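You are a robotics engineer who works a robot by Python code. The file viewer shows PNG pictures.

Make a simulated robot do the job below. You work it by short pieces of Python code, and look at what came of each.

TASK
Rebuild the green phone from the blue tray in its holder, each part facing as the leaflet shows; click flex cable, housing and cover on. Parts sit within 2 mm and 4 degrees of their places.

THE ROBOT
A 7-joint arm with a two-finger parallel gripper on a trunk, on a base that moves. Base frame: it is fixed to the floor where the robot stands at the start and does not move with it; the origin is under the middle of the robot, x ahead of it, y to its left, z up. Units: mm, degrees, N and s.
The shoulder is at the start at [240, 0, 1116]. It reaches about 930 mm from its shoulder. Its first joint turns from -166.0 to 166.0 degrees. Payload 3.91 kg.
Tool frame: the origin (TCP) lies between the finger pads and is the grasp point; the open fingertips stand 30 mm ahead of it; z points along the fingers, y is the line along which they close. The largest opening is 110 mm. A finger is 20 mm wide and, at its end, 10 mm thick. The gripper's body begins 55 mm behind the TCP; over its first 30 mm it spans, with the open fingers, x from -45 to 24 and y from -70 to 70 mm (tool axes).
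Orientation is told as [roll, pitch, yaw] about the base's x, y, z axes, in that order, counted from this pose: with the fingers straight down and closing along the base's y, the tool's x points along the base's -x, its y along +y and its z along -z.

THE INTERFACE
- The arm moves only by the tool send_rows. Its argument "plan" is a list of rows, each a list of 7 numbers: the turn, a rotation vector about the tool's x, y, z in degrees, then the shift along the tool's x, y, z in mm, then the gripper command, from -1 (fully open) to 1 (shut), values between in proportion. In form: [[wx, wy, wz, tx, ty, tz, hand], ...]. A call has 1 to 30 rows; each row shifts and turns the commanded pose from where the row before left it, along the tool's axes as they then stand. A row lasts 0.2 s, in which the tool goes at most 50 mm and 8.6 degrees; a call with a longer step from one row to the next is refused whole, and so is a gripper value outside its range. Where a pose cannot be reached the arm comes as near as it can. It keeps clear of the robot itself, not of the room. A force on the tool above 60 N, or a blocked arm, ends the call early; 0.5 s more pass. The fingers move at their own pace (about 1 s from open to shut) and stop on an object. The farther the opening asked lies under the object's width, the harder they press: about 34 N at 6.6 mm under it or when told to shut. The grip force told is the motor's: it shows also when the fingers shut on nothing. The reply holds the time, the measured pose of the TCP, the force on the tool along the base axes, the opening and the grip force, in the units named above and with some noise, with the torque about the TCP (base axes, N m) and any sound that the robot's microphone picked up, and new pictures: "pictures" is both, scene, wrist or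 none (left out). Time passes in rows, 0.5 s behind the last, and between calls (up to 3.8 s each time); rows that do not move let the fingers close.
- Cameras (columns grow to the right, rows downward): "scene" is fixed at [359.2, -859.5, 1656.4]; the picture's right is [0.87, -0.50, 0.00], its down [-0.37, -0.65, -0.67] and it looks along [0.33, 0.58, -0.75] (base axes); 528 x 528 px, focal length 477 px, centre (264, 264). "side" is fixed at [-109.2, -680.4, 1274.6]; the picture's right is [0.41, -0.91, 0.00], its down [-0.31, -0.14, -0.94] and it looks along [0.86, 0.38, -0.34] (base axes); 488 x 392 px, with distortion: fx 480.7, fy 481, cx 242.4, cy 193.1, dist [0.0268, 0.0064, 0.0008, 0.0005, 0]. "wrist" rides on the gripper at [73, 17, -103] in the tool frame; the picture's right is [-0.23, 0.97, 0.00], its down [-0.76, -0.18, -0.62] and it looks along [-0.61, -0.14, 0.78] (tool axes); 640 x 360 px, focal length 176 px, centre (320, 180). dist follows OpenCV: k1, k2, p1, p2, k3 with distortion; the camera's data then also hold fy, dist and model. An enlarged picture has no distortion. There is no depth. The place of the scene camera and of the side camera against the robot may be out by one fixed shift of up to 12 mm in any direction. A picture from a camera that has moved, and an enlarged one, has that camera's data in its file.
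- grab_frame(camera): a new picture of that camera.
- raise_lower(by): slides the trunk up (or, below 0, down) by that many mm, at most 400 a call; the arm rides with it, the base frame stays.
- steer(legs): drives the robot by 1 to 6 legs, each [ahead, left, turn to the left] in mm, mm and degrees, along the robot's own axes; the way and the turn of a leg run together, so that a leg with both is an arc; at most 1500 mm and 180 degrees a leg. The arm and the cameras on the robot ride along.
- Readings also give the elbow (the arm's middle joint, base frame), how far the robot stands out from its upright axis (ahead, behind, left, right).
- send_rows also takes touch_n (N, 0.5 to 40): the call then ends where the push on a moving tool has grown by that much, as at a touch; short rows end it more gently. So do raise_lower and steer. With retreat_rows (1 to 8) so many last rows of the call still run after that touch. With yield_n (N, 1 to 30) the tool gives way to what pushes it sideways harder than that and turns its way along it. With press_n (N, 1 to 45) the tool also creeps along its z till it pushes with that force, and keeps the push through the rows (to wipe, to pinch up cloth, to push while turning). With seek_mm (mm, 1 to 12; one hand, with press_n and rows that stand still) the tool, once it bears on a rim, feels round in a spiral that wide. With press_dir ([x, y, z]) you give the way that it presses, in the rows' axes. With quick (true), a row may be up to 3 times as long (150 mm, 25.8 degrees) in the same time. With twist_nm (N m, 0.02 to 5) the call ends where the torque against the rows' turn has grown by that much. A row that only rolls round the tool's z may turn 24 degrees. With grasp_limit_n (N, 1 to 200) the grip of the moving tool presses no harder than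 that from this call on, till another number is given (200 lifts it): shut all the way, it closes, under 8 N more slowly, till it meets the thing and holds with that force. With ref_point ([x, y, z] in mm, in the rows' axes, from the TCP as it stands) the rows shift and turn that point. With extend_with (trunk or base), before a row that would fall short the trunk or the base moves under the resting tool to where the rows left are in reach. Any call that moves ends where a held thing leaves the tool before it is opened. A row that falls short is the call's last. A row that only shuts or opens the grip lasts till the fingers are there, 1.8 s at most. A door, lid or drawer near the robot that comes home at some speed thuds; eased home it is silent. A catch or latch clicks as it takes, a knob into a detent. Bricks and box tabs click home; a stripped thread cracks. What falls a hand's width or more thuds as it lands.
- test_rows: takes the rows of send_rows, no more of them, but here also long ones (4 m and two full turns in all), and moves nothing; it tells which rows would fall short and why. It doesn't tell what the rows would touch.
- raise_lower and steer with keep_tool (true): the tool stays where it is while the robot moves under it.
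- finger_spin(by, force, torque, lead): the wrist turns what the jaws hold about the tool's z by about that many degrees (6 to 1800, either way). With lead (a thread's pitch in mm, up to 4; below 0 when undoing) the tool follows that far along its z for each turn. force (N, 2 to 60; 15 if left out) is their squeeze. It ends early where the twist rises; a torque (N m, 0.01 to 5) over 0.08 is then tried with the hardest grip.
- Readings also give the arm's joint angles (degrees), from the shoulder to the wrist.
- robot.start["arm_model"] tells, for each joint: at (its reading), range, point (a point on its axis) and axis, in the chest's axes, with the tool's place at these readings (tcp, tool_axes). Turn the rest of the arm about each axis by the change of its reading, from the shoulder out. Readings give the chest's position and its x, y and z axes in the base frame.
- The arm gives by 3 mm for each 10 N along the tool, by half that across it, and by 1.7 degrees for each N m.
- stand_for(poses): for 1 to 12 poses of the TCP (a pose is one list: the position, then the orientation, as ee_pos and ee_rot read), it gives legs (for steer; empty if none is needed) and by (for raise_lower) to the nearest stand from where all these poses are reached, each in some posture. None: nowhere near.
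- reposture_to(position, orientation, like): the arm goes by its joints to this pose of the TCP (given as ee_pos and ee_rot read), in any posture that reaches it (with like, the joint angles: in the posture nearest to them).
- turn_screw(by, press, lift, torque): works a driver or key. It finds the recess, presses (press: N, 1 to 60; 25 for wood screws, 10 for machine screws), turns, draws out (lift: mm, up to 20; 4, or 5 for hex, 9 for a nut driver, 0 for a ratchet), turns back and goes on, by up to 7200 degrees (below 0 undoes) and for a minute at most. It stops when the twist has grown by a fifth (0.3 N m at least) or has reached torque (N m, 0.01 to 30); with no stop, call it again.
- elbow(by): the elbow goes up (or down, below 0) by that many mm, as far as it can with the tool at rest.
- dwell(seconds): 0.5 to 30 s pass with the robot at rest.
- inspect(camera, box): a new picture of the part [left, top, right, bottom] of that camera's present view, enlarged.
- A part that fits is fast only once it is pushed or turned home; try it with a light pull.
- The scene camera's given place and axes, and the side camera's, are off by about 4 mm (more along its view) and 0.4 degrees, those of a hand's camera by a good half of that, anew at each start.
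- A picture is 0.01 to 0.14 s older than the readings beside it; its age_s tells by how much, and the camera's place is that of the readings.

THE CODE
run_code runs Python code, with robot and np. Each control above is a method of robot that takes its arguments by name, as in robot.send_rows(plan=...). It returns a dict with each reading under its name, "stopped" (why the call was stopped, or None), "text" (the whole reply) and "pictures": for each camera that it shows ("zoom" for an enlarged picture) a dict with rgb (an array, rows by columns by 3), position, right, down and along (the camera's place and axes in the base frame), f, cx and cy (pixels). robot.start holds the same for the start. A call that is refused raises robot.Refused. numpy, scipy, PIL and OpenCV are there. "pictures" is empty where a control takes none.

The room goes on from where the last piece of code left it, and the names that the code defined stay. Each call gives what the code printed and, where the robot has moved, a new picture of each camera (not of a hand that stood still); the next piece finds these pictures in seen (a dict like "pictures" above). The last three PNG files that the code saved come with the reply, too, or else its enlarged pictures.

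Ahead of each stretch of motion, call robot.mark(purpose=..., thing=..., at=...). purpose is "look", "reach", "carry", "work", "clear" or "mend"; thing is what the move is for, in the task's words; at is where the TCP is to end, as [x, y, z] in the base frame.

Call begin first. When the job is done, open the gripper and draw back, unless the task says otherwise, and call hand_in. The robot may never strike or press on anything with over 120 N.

Request:
begin()

```text
The code runs in /workdir/runs/start0.
time: 0.0
ee_pos: [554.9, -2.1, 1160.0]
ee_rot: [0.0, 0.0, 0.0]
ft_force: [-0.5, 0.0, 0.7]
wrist_torque: [0.0, -0.01, -0.01]
opening: 109.6
gripper_force: 0.0
joint angles: [-65.6, 105.3, 54.6, 123.9, 56.0, 108.5, 111.2]
elbow: [409.6, 299.1, 1230.8]
trunk travel left (down, up): [-631.0, 51.0]
robot x, y, heading: [-2.3, 1.2, -0.1]
stands out: [602.0, 340.0, 365.0, 340.0]
chest position: [139.4, -0.8, 1117.4]
chest axes: [[1.0, 0.0, 0.0], [0.0, 1.0, 0.0], [0.0, 0.0, 1.0]]
at 0 s; pictures: scene, wrist, side
```

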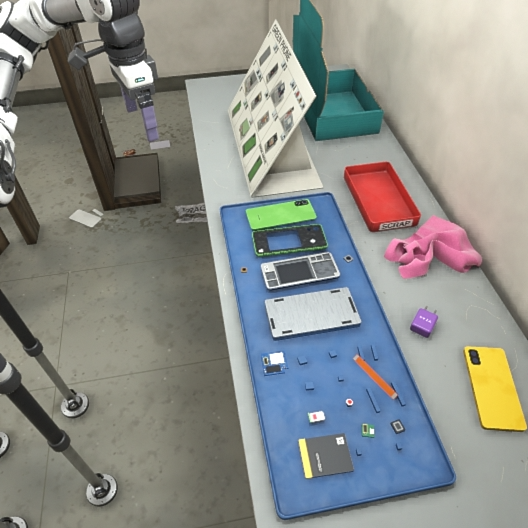

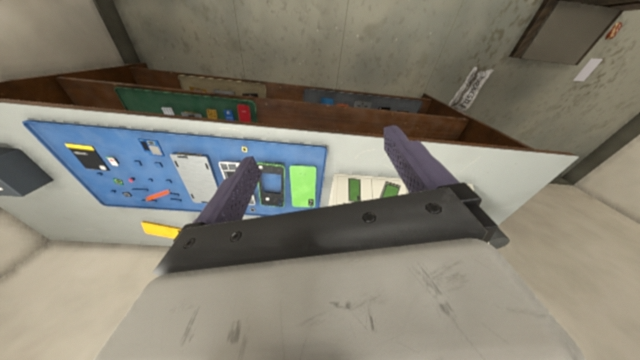

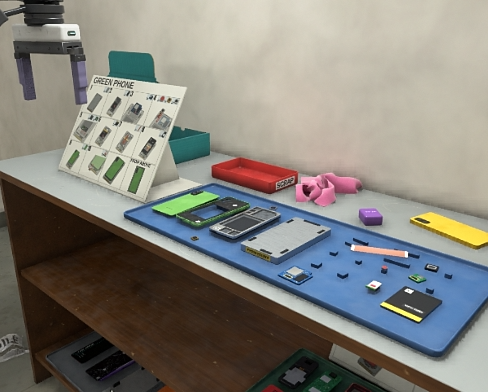

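```python
from PIL import Image
import json
print({k:v for k,v in robot.start.items() if k not in('pictures','text')})
for c,p in robot.start['pictures'].items():
    print(c,{k:(v if k!='rgb' else v.shape) for k,v in p.items()})
def zoom(cam,box,name):
    r=robot.inspect(camera=cam,box=box)
    p=r['pictures']['zoom']
    Image.fromarray(p['rgb']).save(name)
    return p
p=zoom('side',[55,70,195,210],'a.png'); print({k:(v if k!='rgb' else v.shape) for k,v in p.items()})
p=zoom('scene',[210,180,400,370],'b.png'); print({k:(v if k!='rgb' else v.shape) for k,v in p.items()})
p=zoom('scene',[250,330,420,500],'c.png')
```

```text
{'stopped': None, 'time': 0.0, 'ee_pos': [554.9, -2.1, 1160.0], 'ee_rot': [0.0, 0.0, 0.0], 'ft_force': [-0.5, 0.0, 0.7], 'wrist_torque': [0.0, -0.01, -0.01], 'opening': 109.6, 'gripper_force': 0.0, 'joint angles': [-65.6, 105.3, 54.6, 123.9, 56.0, 108.5, 111.2], 'elbow': [409.6, 299.1, 1230.8], 'trunk travel left (down, up)': [-631.0, 51.0], 'robot x, y, heading': [-2.3, 1.2, -0.1], 'stands out': [602.0, 340.0, 365.0, 340.0], 'chest position': [139.4, -0.8, 1117.4], 'chest axes': [[1.0, 0.0, 0.0], [0.0, 1.0, 0.0], [0.0, 0.0, 1.0]], 'arm_model': {'at': [-65.64, 105.31, 54.58, 123.86, 55.99, 108.46, 111.17], 'range': [[-164.0, 164.0], [-66.0, 124.0], [-147.0, 147.0], [2.0, 147.0], [-164.0, 164.0], [-115.0, 115.0], [-172.0, 172.0]], 'point': [[100.0, 0.0, 100.0], [100.0, 0.0, 0.0], [143.0, 94.9, 28.5], [267.2, 299.5, 114.8], [331.6, 214.1, 170.0], [415.4, -2.5, 247.6], [415.5, -2.5, 177.6]], 'axis': [[0.0, 0.0, -1.0], [0.911, -0.4124, 0.0], [0.3978, 0.8787, 0.264], [0.6167, -0.043, -0.786], [0.3424, -0.8844, 0.3171], [0.9325, 0.3611, 0.0003], [0.0004, -0.0003, -1.0]], 'slides': [False, False, False, False, False, False, False], 'tcp': [415.5, -2.5, 42.6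], 'tool_axes': [[-1.0, 0.0, -0.0004], [0.0, 1.0, -0.0003], [0.0004, -0.0003, -1.0]]}}
scene {'position': array([ 359.2, -859.5, 1656.4]), 'right': array([ 0.8683, -0.496 ,  0.    ]), 'down': array([-0.37  , -0.6477, -0.666 ]), 'along': array([ 0.3304,  0.5783, -0.7459]), 'f': 477.2, 'cx': 264.0, 'cy': 264.0, 'age_s': 0.039, 'rgb': (528, 528, 3)}
wrist {'position': array([ 482.5,   13.9, 1261. ]), 'right': array([2.282e-01, 9.736e-01, 1.000e-04]), 'down': array([ 0.761 , -0.1784,  0.6237]), 'along': array([ 0.6073, -0.1423, -0.7816]), 'f': 175.6, 'cx': 320.0, 'cy': 180.0, 'age_s': 0.03, 'rgb': (360, 640, 3)}
side {'position': array([-109.2, -680.4, 1274.6]), 'right': array([ 0.4067, -0.9136,  0.    ]), 'down': array([-0.3072, -0.1368, -0.9418]), 'along': array([ 0.8604,  0.383 , -0.3363]), 'f': 480.7, 'cx': 242.4, 'cy': 193.1, 'fy': 481.0, 'dist': array([0.0268, 0.0064, 0.0008, 0.0005, 0.    ]), 'model': 'radial', 'age_s': 0.029, 'rgb': (392, 488, 3)}
{'position': array([-109.2, -680.4, 1274.6]), 'right': array([ 0.4067, -0.9136,  0.    ]), 'down': array([-0.3072, -0.1368, -0.9418]), 'along': array([ 0.8604,  0.383 , -0.3363]), 'f': 1347.7, 'cx': 571.9, 'cy': 344.2, 'age_s': 0.029, 'rgb': (392, 488, 3)}
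{'position': array([ 359.2, -859.5, 1656.4]), 'right': array([ 0.8683, -0.496 ,  0.    ]), 'down': array([-0.37  , -0.6477, -0.666 ]), 'along': array([ 0.3304,  0.5783, -0.7459]), 'f': 1326.0, 'cx': 150.1, 'cy': 233.4, 'age_s': 0.039, 'rgb': (528, 528, 3)}
at 0 s; pictures: a.png, b.png, c.png
```

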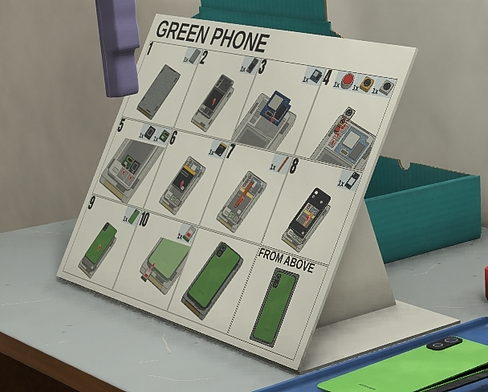

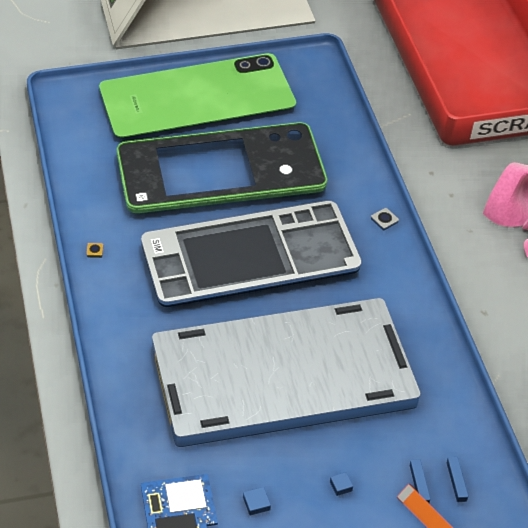

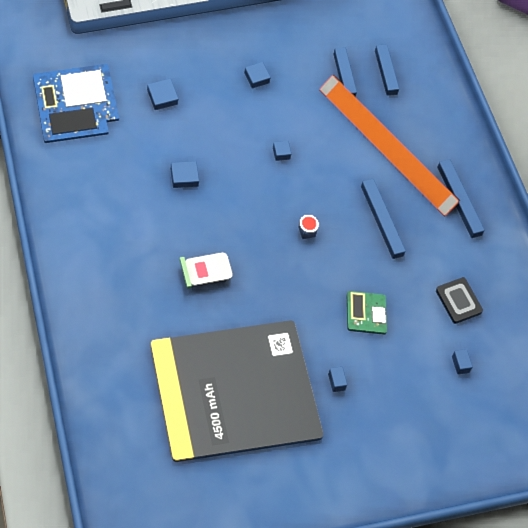

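```python
import cv2
def up(p,name,s=2):
    im=p['rgb'] if isinstance(p,dict) else p
    Image.fromarray(cv2.resize(im,None,fx=s,fy=s,interpolation=cv2.INTER_CUBIC)).save(name)
def Z(cam,box):
    return robot.inspect(camera=cam,box=[float(b) for b in box])['pictures']['zoom']
a=Z('side',[78,82,138,130]); up(a,'a.png',2.5)
b=Z('side',[125,86,190,138]); up(b,'b.png',2.5)
c=Z('side',[66,106,126,154]); up(c,'c.png',2.5)
```

```text
at 0 s; pictures: a.png, b.png, c.png
```

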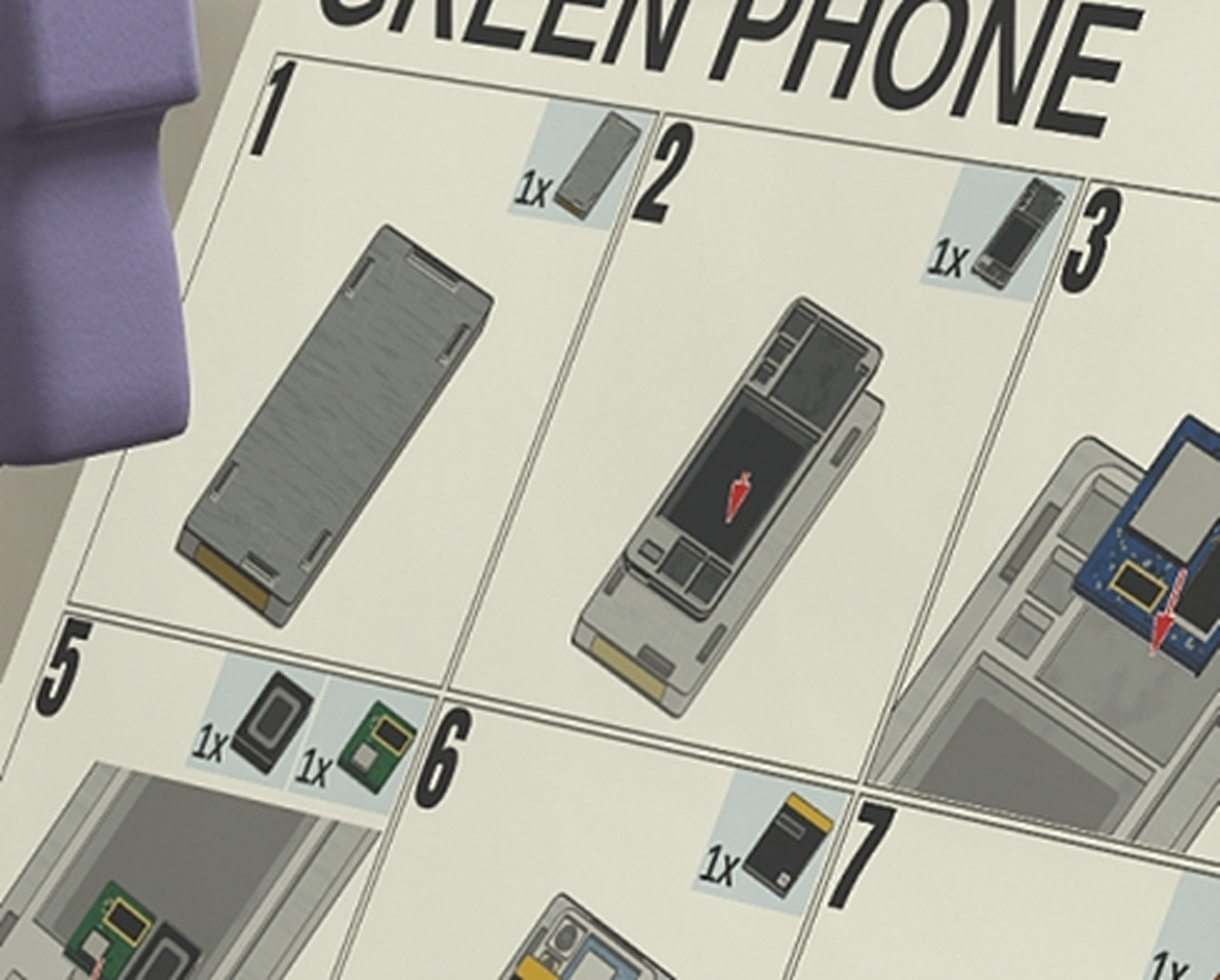

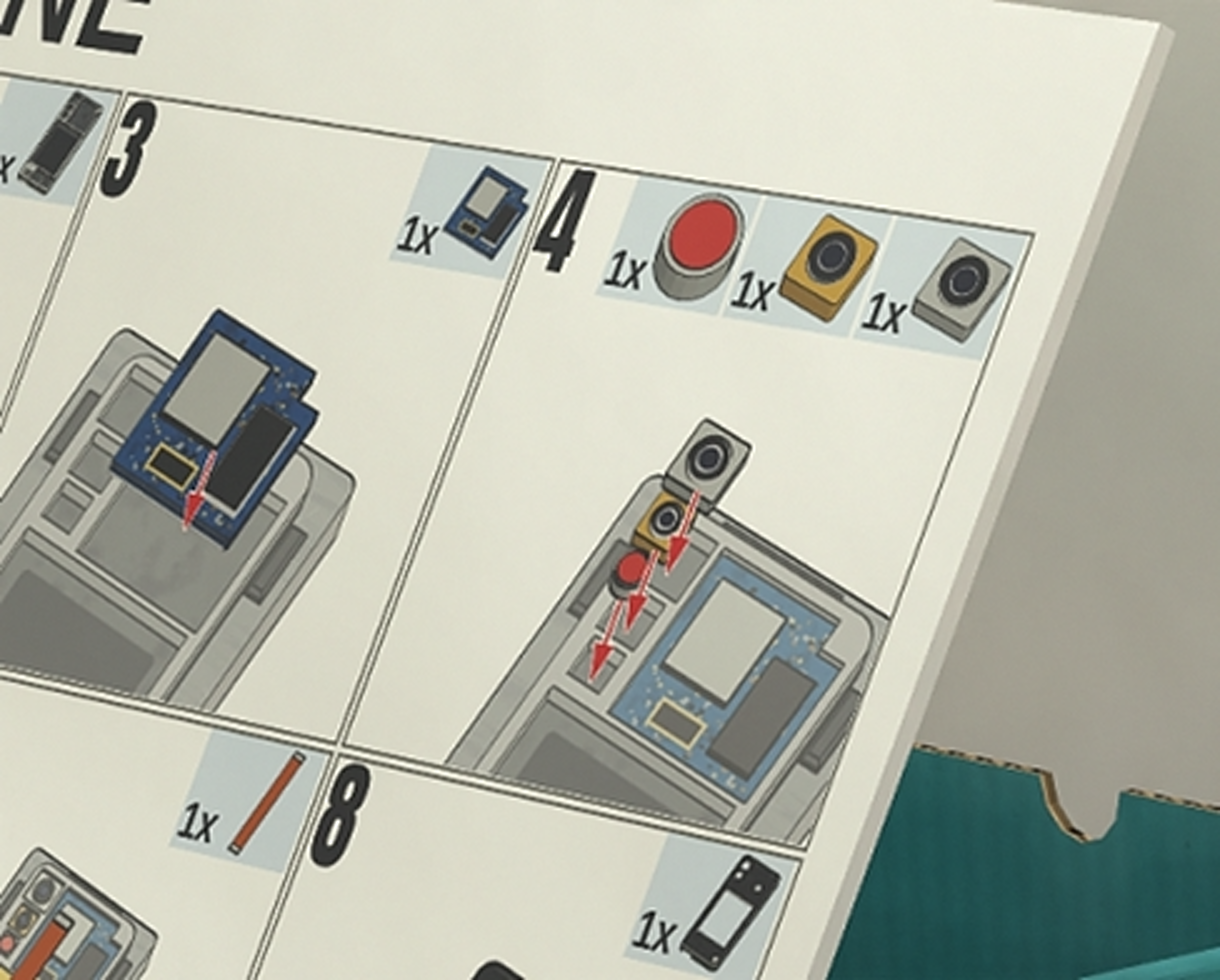

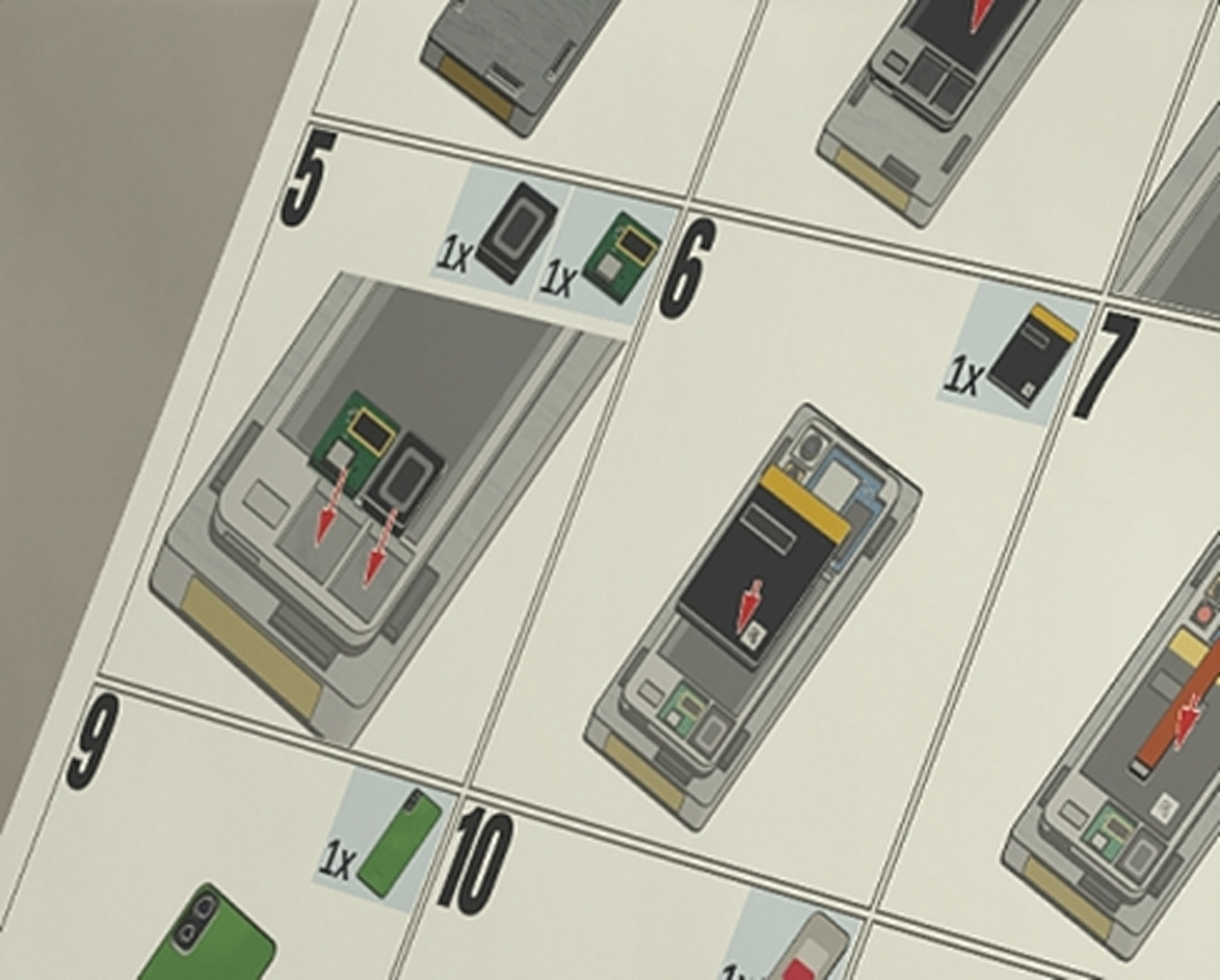

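```python
a=Z('side',[108,118,173,170]); up(a,'a.png',2.5)
b=Z('side',[56,134,116,182]); up(b,'b.png',2.5)
c=Z('side',[96,150,161,202]); up(c,'c.png',2.5)
```

```text
at 0 s; pictures: a.png, b.png, c.png
```

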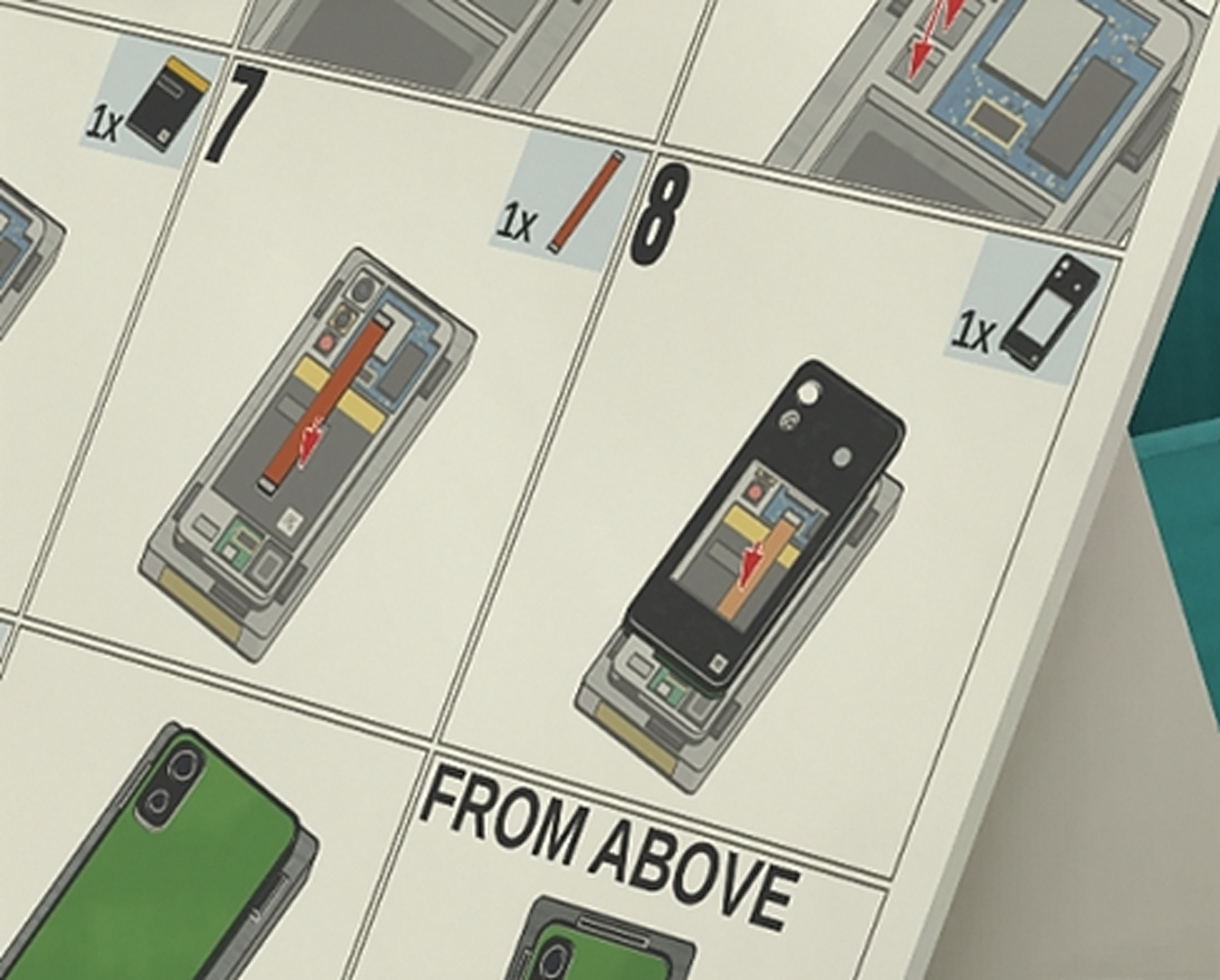

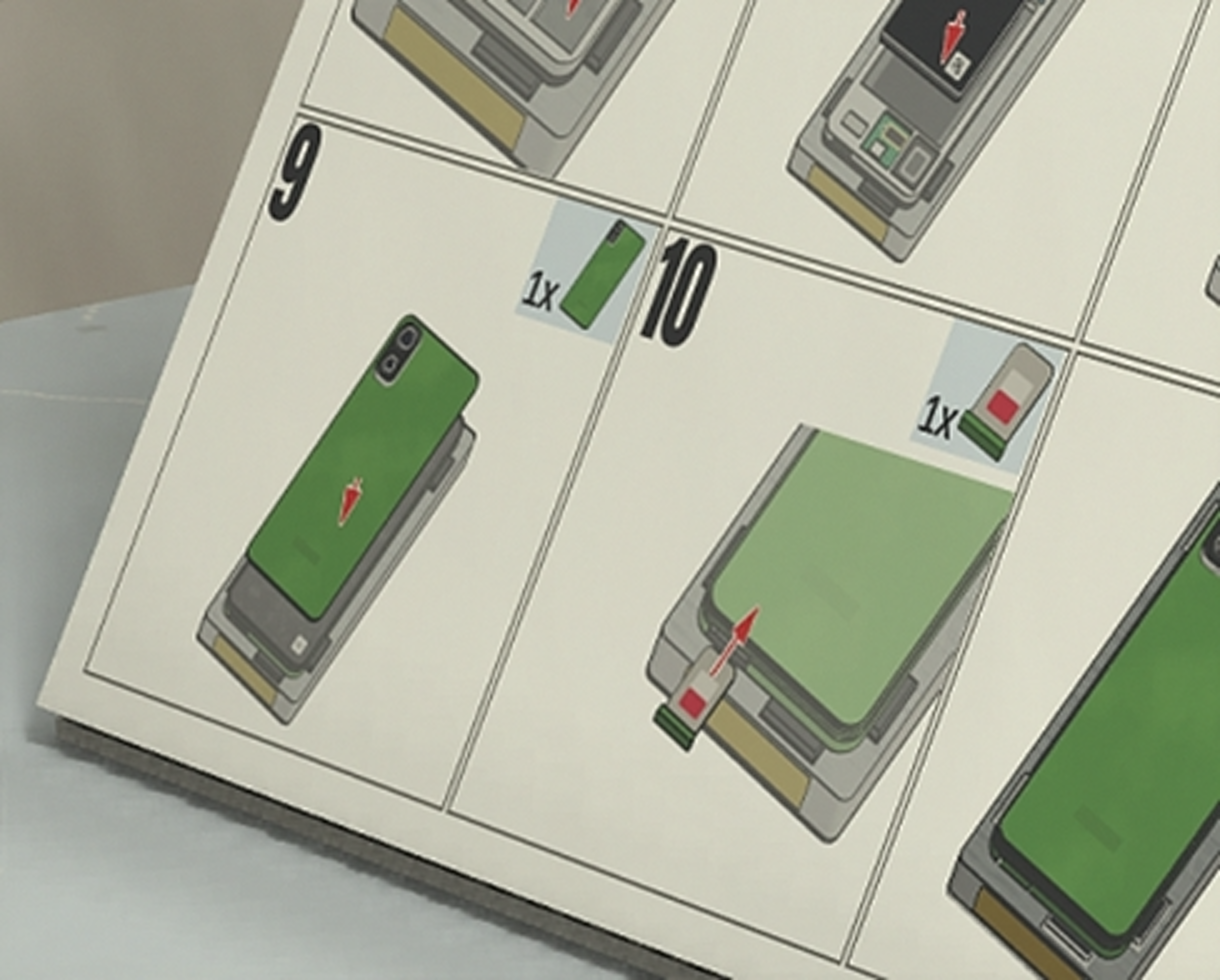

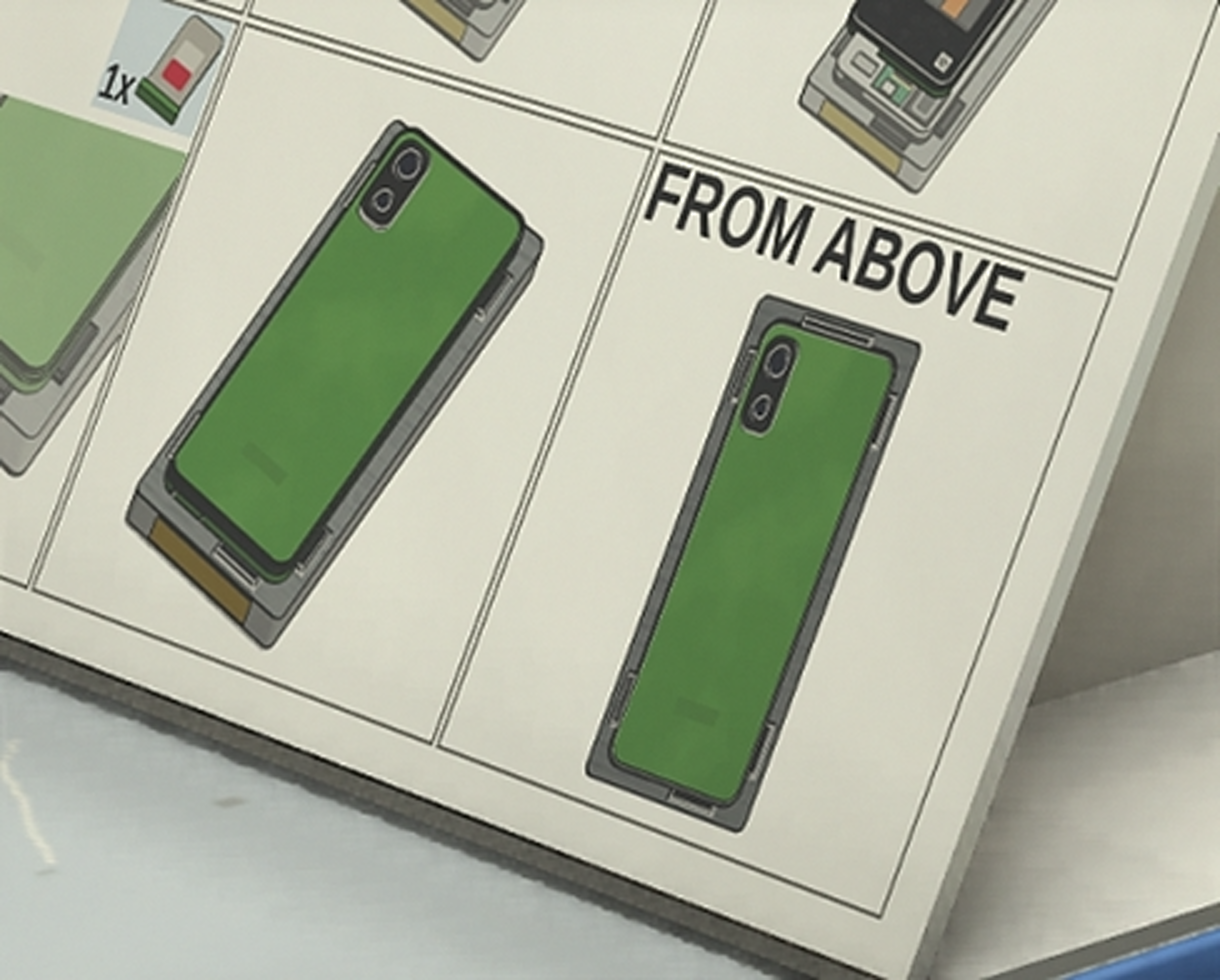

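```python
a=Z('side',[150,170,250,250]); up(a,'a.png',2.5)
b=Z('side',[235,200,335,280]); up(b,'b.png',2.5)
c=Z('side',[340,228,460,328]); up(c,'c.png',2.5)
```

```text
at 0 s; pictures: a.png, b.png, c.png
```

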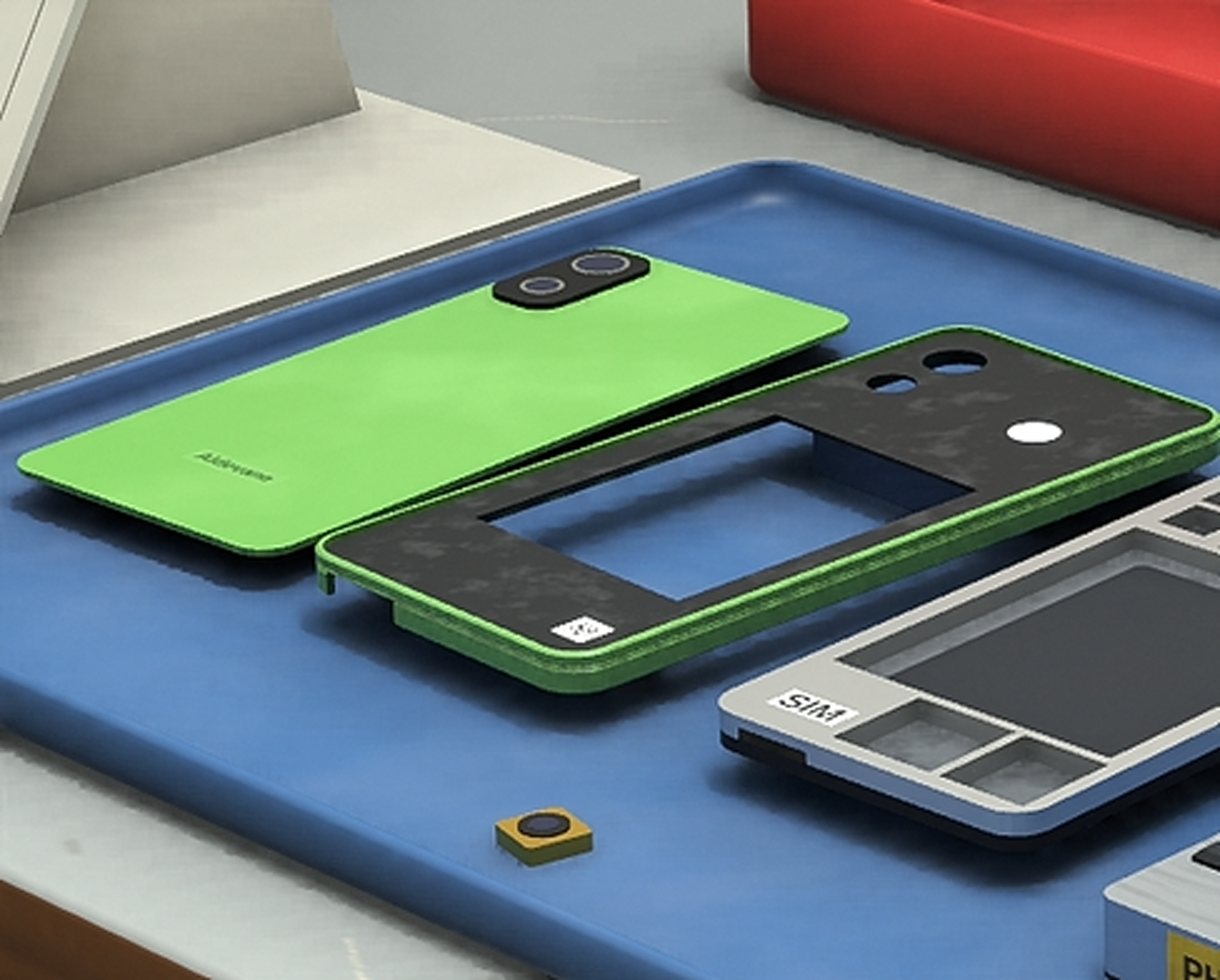

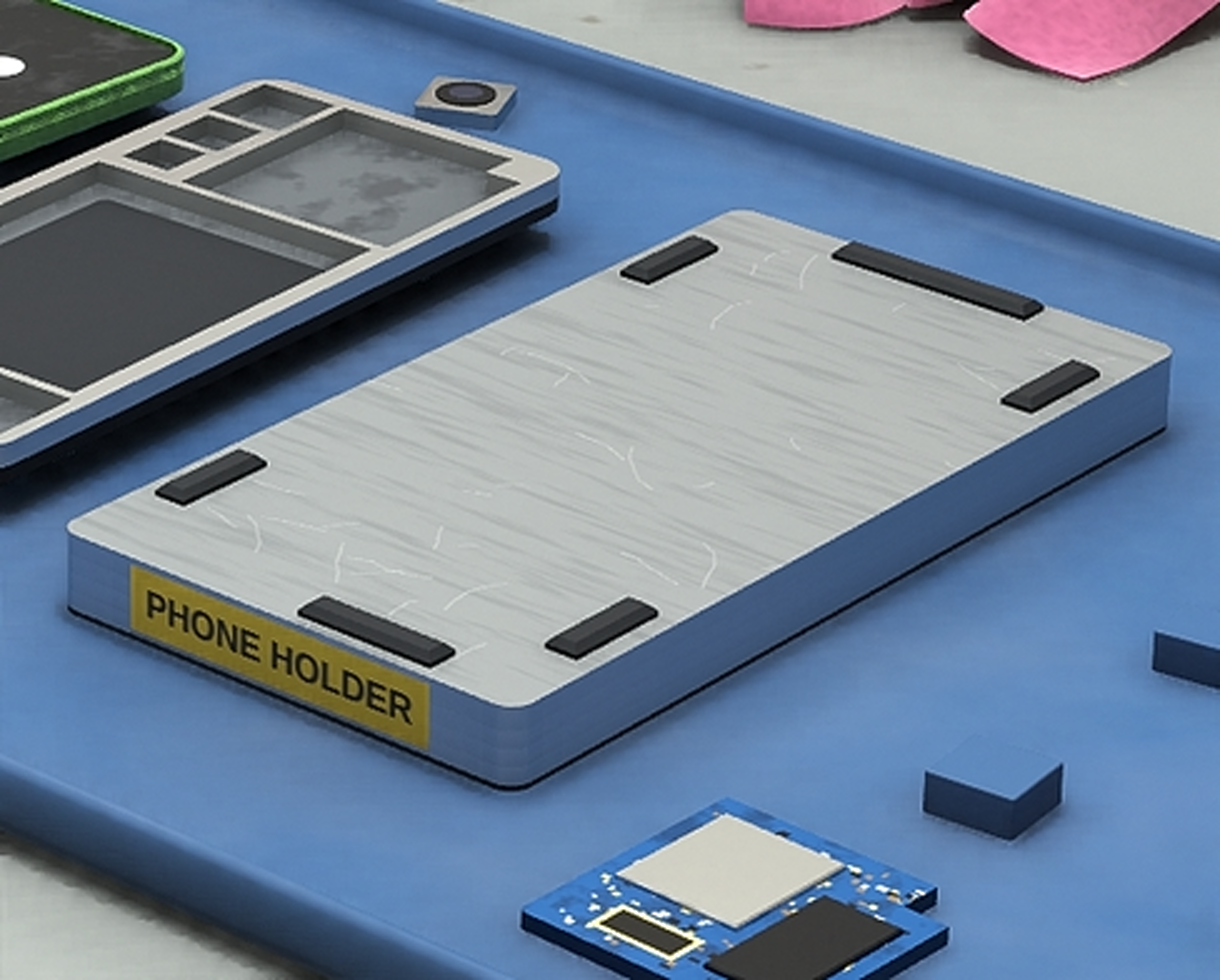

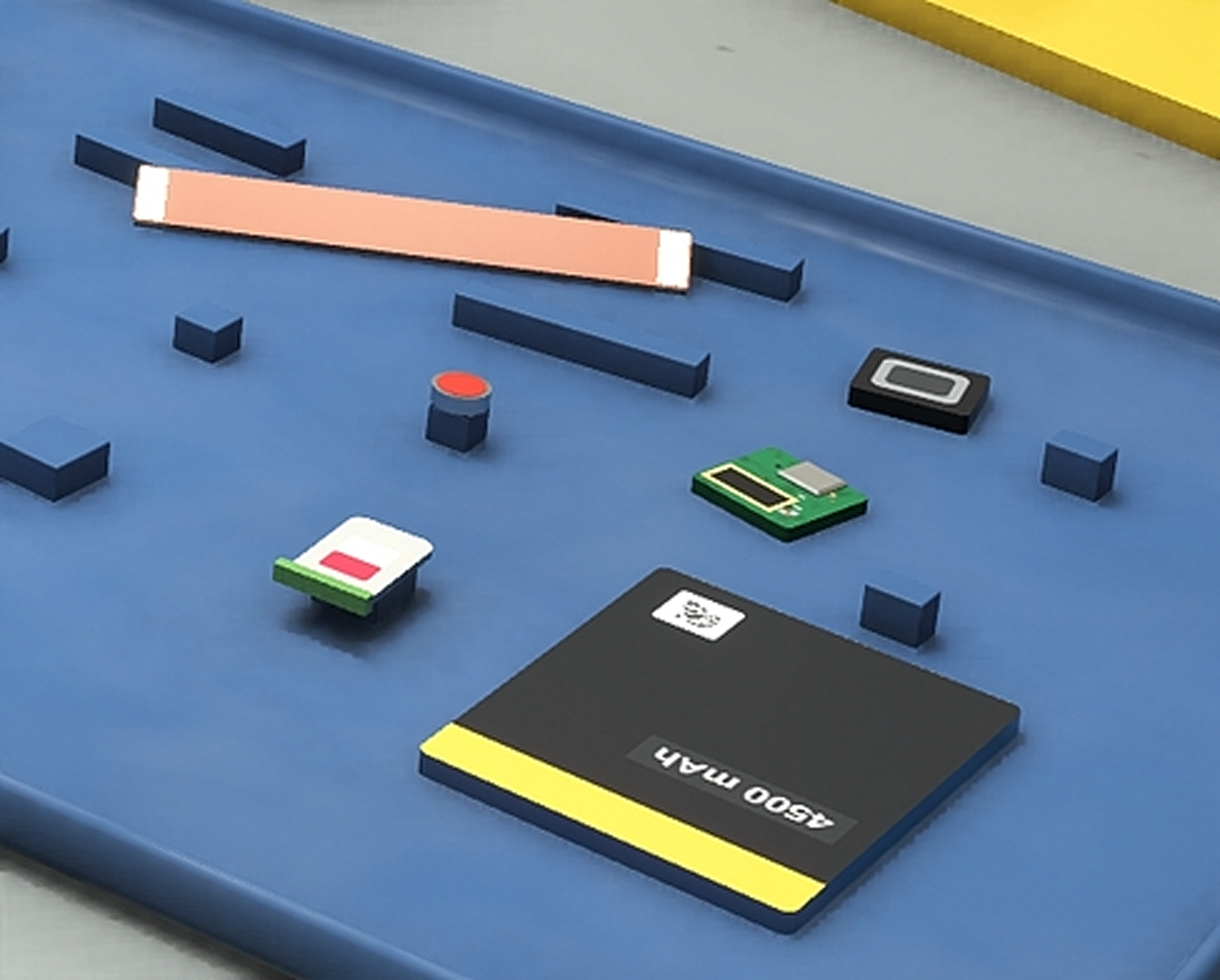

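```python
import time, pickle
from scipy.spatial.transform import Rotation as Rot
from scipy.optimize import least_squares
def camR(p):
    M=np.array([p['right'],p['down'],p['along']],float)
    u,_,vt=np.linalg.svd(M); return u@vt
def proj(p,X):
    X=np.asarray(X,float); q=(X-p['position'])@camR(p).T
    return np.stack([p['f']*q[...,0]/q[...,2]+p['cx'],p['f']*q[...,1]/q[...,2]+p['cy']],-1)
def ray(p,uv):
    uv=np.asarray(uv,float)
    d=np.stack([(uv[...,0]-p['cx'])/p['f'],(uv[...,1]-p['cy'])/p['f'],np.ones(uv.shape[:-1])],-1)@camR(p)
    return d/np.linalg.norm(d,axis=-1,keepdims=True)
def onz(p,uv,z):
    d=ray(p,uv); t=(z-p['position'][2])/d[...,2]
    return p['position']+d*t[...,None]
def tri(obs):
    A=np.zeros((3,3));b=np.zeros(3)
    for p,uv in obs:
        d=ray(p,uv);M=np.eye(3)-np.outer(d,d);A+=M;b+=M@p['position']
    X=np.linalg.solve(A,b)
    e=[np.linalg.norm(np.cross(X-p['position'],ray(p,uv))) for p,uv in obs]
    return X,np.round(e,2)
t=time.time()
a=Z('scene',[264,264,352,352]); print({k:(v if k!='rgb' else v.shape) for k,v in a.items()},time.time()-t)
b=Z('side',[240,205,240+488/6,205+392/6]); print({k:(v if k!='rgb' else v.shape) for k,v in b.items()})
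up(a,'a.png');up(b,'b.png')
r=robot.inspect(camera='wrist',box=[100,100,207,160]); print(r['text']); 
c=r['pictures']['zoom'];up(c,'c.png')
```

```text
{'position': array([ 359.2, -859.5, 1656.4]), 'right': array([ 0.8683, -0.496 ,  0.    ]), 'down': array([-0.37  , -0.6477, -0.666 ]), 'along': array([ 0.3304,  0.5783, -0.7459]), 'f': 2862.9, 'cx': 0.0, 'cy': 0.0, 'age_s': 0.039, 'rgb': (528, 528, 3)} 0.49541687965393066
{'position': array([-109.2, -680.4, 1274.6]), 'right': array([ 0.4067, -0.9136,  0.    ]), 'down': array([-0.3072, -0.1368, -0.9418]), 'along': array([ 0.8604,  0.383 , -0.3363]), 'f': 2886.7, 'cx': 14.5, 'cy': -71.1, 'age_s': 0.029, 'rgb': (392, 488, 3)}
5.98 times; it has an f, cx and cy of its own
at 0 s; pictures: a.png, b.png, c.png
```

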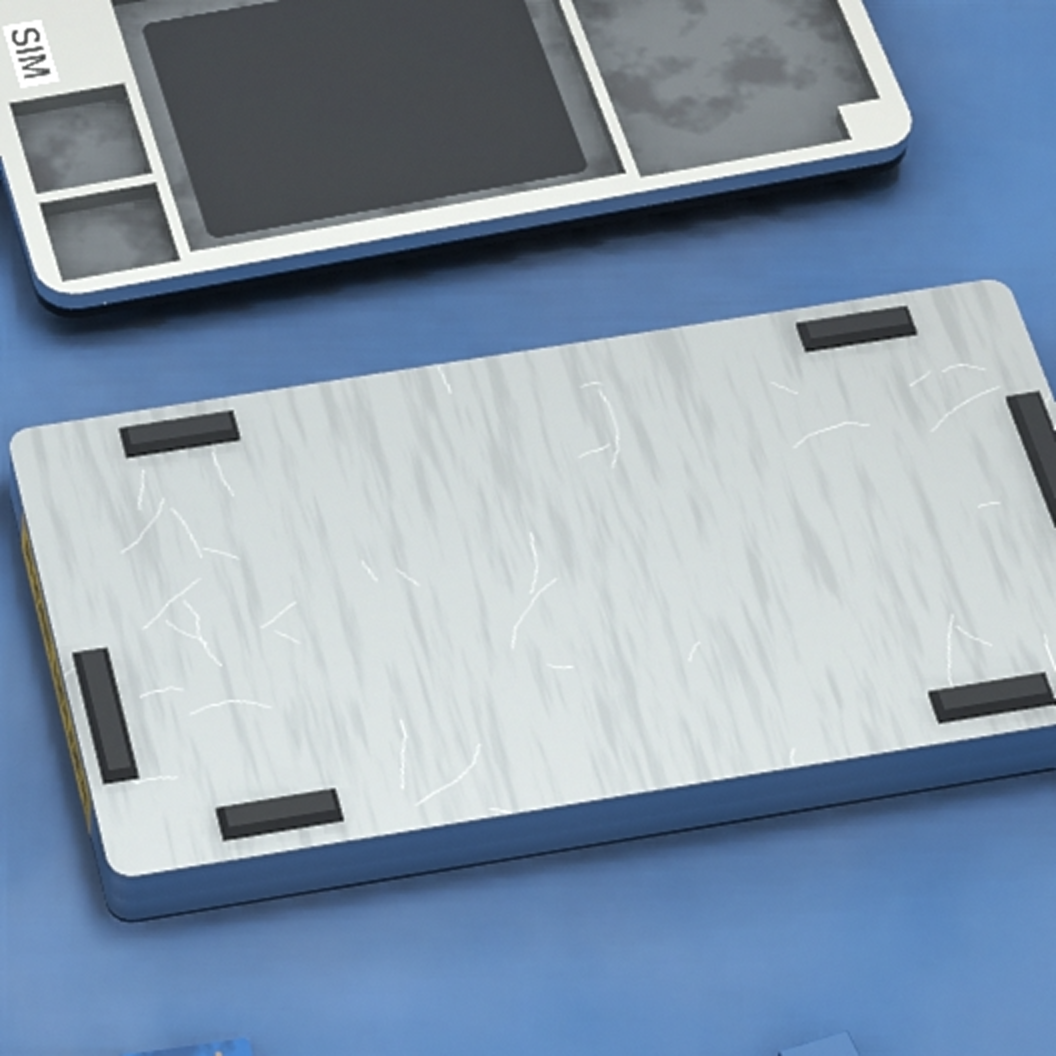

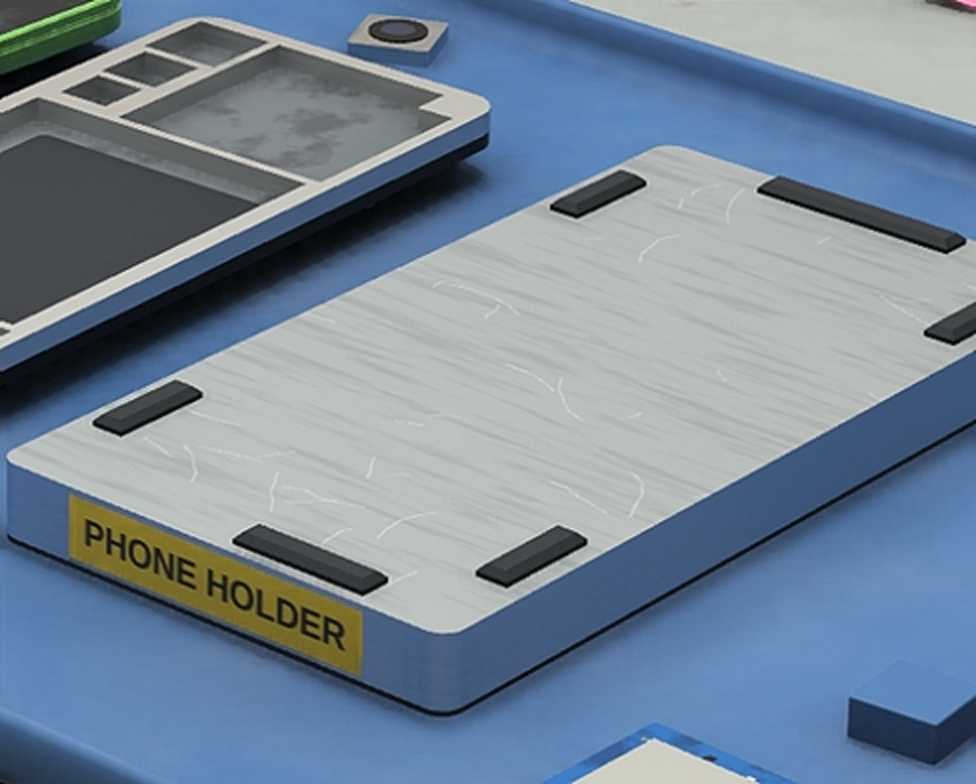

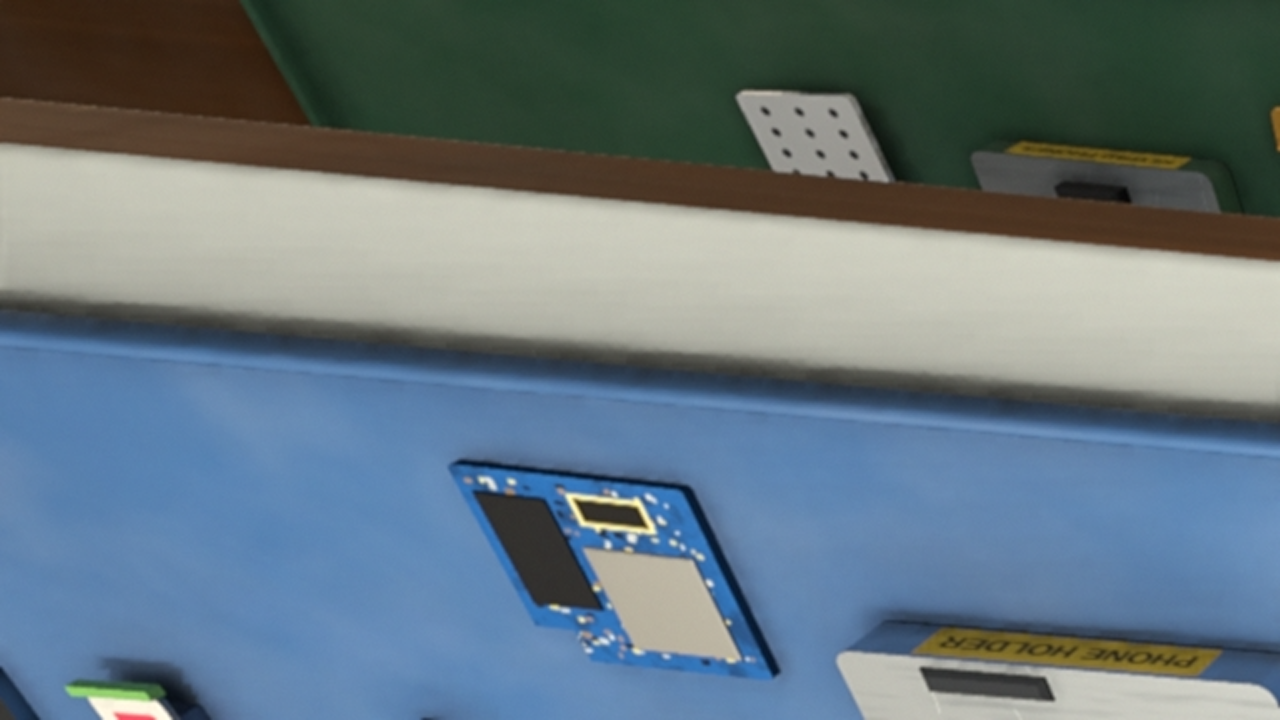

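```python
SZ={'scene':(528,528),'side':(488,392),'wrist':(640,360)}
def mosaic(cam,box,s=6,n=1):
    W,H=SZ[cam]; tw,th=W/s,H/s
    nx=max(1,int(np.ceil((box[2]-box[0]-2)/(tw-2)))); ny=max(1,int(np.ceil((box[3]-box[1]-2)/(th-2))))
    xs=np.linspace(box[0],box[2]-tw,nx) if nx>1 else [(box[0]+box[2]-tw)/2]
    ys=np.linspace(box[1],box[3]-th,ny) if ny>1 else [(box[1]+box[3]-th)/2]
    tiles=[]
    for y in ys:
        for x in xs:
            x=min(max(x,0),W-tw); y=min(max(y,0),H-th)
            for i in range(n): tiles.append(Z(cam,[x,y,x+tw,y+th]))
    f=tiles[0]['f']
    u0=min(-t['cx']*f/t['f'] for t in tiles); v0=min(-t['cy']*f/t['f'] for t in tiles)
    u1=max((W-t['cx'])*f/t['f'] for t in tiles); v1=max((H-t['cy'])*f/t['f'] for t in tiles)
    w,h=int(round(u1-u0)),int(round(v1-v0))
    acc=np.zeros((h,w,3),np.float32); wt=np.zeros((h,w),np.float32)
    wy=np.minimum(np.arange(H)+.01,H-1-np.arange(H)+.01).clip(0,12); wx=np.minimum(np.arange(W)+.01,W-1-np.arange(W)+.01).clip(0,12)
    w0=(wy[:,None]*wx[None,:]).astype(np.float32)
    for t in tiles:
        k=f/t['f']
        M=np.array([[k,0,k*(0.5-t['cx'])-u0-0.5],[0,k,k*(0.5-t['cy'])-v0-0.5]])
        ww=cv2.warpAffine(w0,M,(w,h),flags=cv2.INTER_LINEAR)
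        acc+=cv2.warpAffine(t['rgb'].astype(np.float32),M,(w,h),flags=cv2.INTER_CUBIC,borderMode=cv2.BORDER_REPLICATE)*ww[...,None]; wt+=ww
    out={k:np.mean([t[k] for t in tiles],0) for k in('position','right','down','along')}
    out.update(f=f,cx=-u0,cy=-v0,cam=cam,rgb=(acc/np.maximum(wt,1e-6)[...,None]).clip(0,255).astype(np.uint8),ntiles=len(tiles),posspread=np.ptp([t['position'] for t in tiles],axis=0))
    return out
t=time.time()
S0=mosaic('scene',[212,180,470,525]); D0=mosaic('side',[115,175,488,365]); W0=mosaic('wrist',[15,112,335,222])
print(time.time()-t,[ (m['rgb'].shape,m['ntiles'],m['posspread']) for m in(S0,D0,W0)])
up(S0,'a.png',1);up(D0,'b.png',1);up(W0,'c.png',1)
pickle.dump((S0,D0,W0),open('m0.pkl','wb'))
```

```text
20.84509563446045 [((2070, 1548, 3), 12, array([0., 0., 0.])), ((1136, 2229, 3), 15, array([0., 0., 0.])), ((660, 1919, 3), 8, array([0., 0., 0.]))]
at 0 s; pictures: c.png
```

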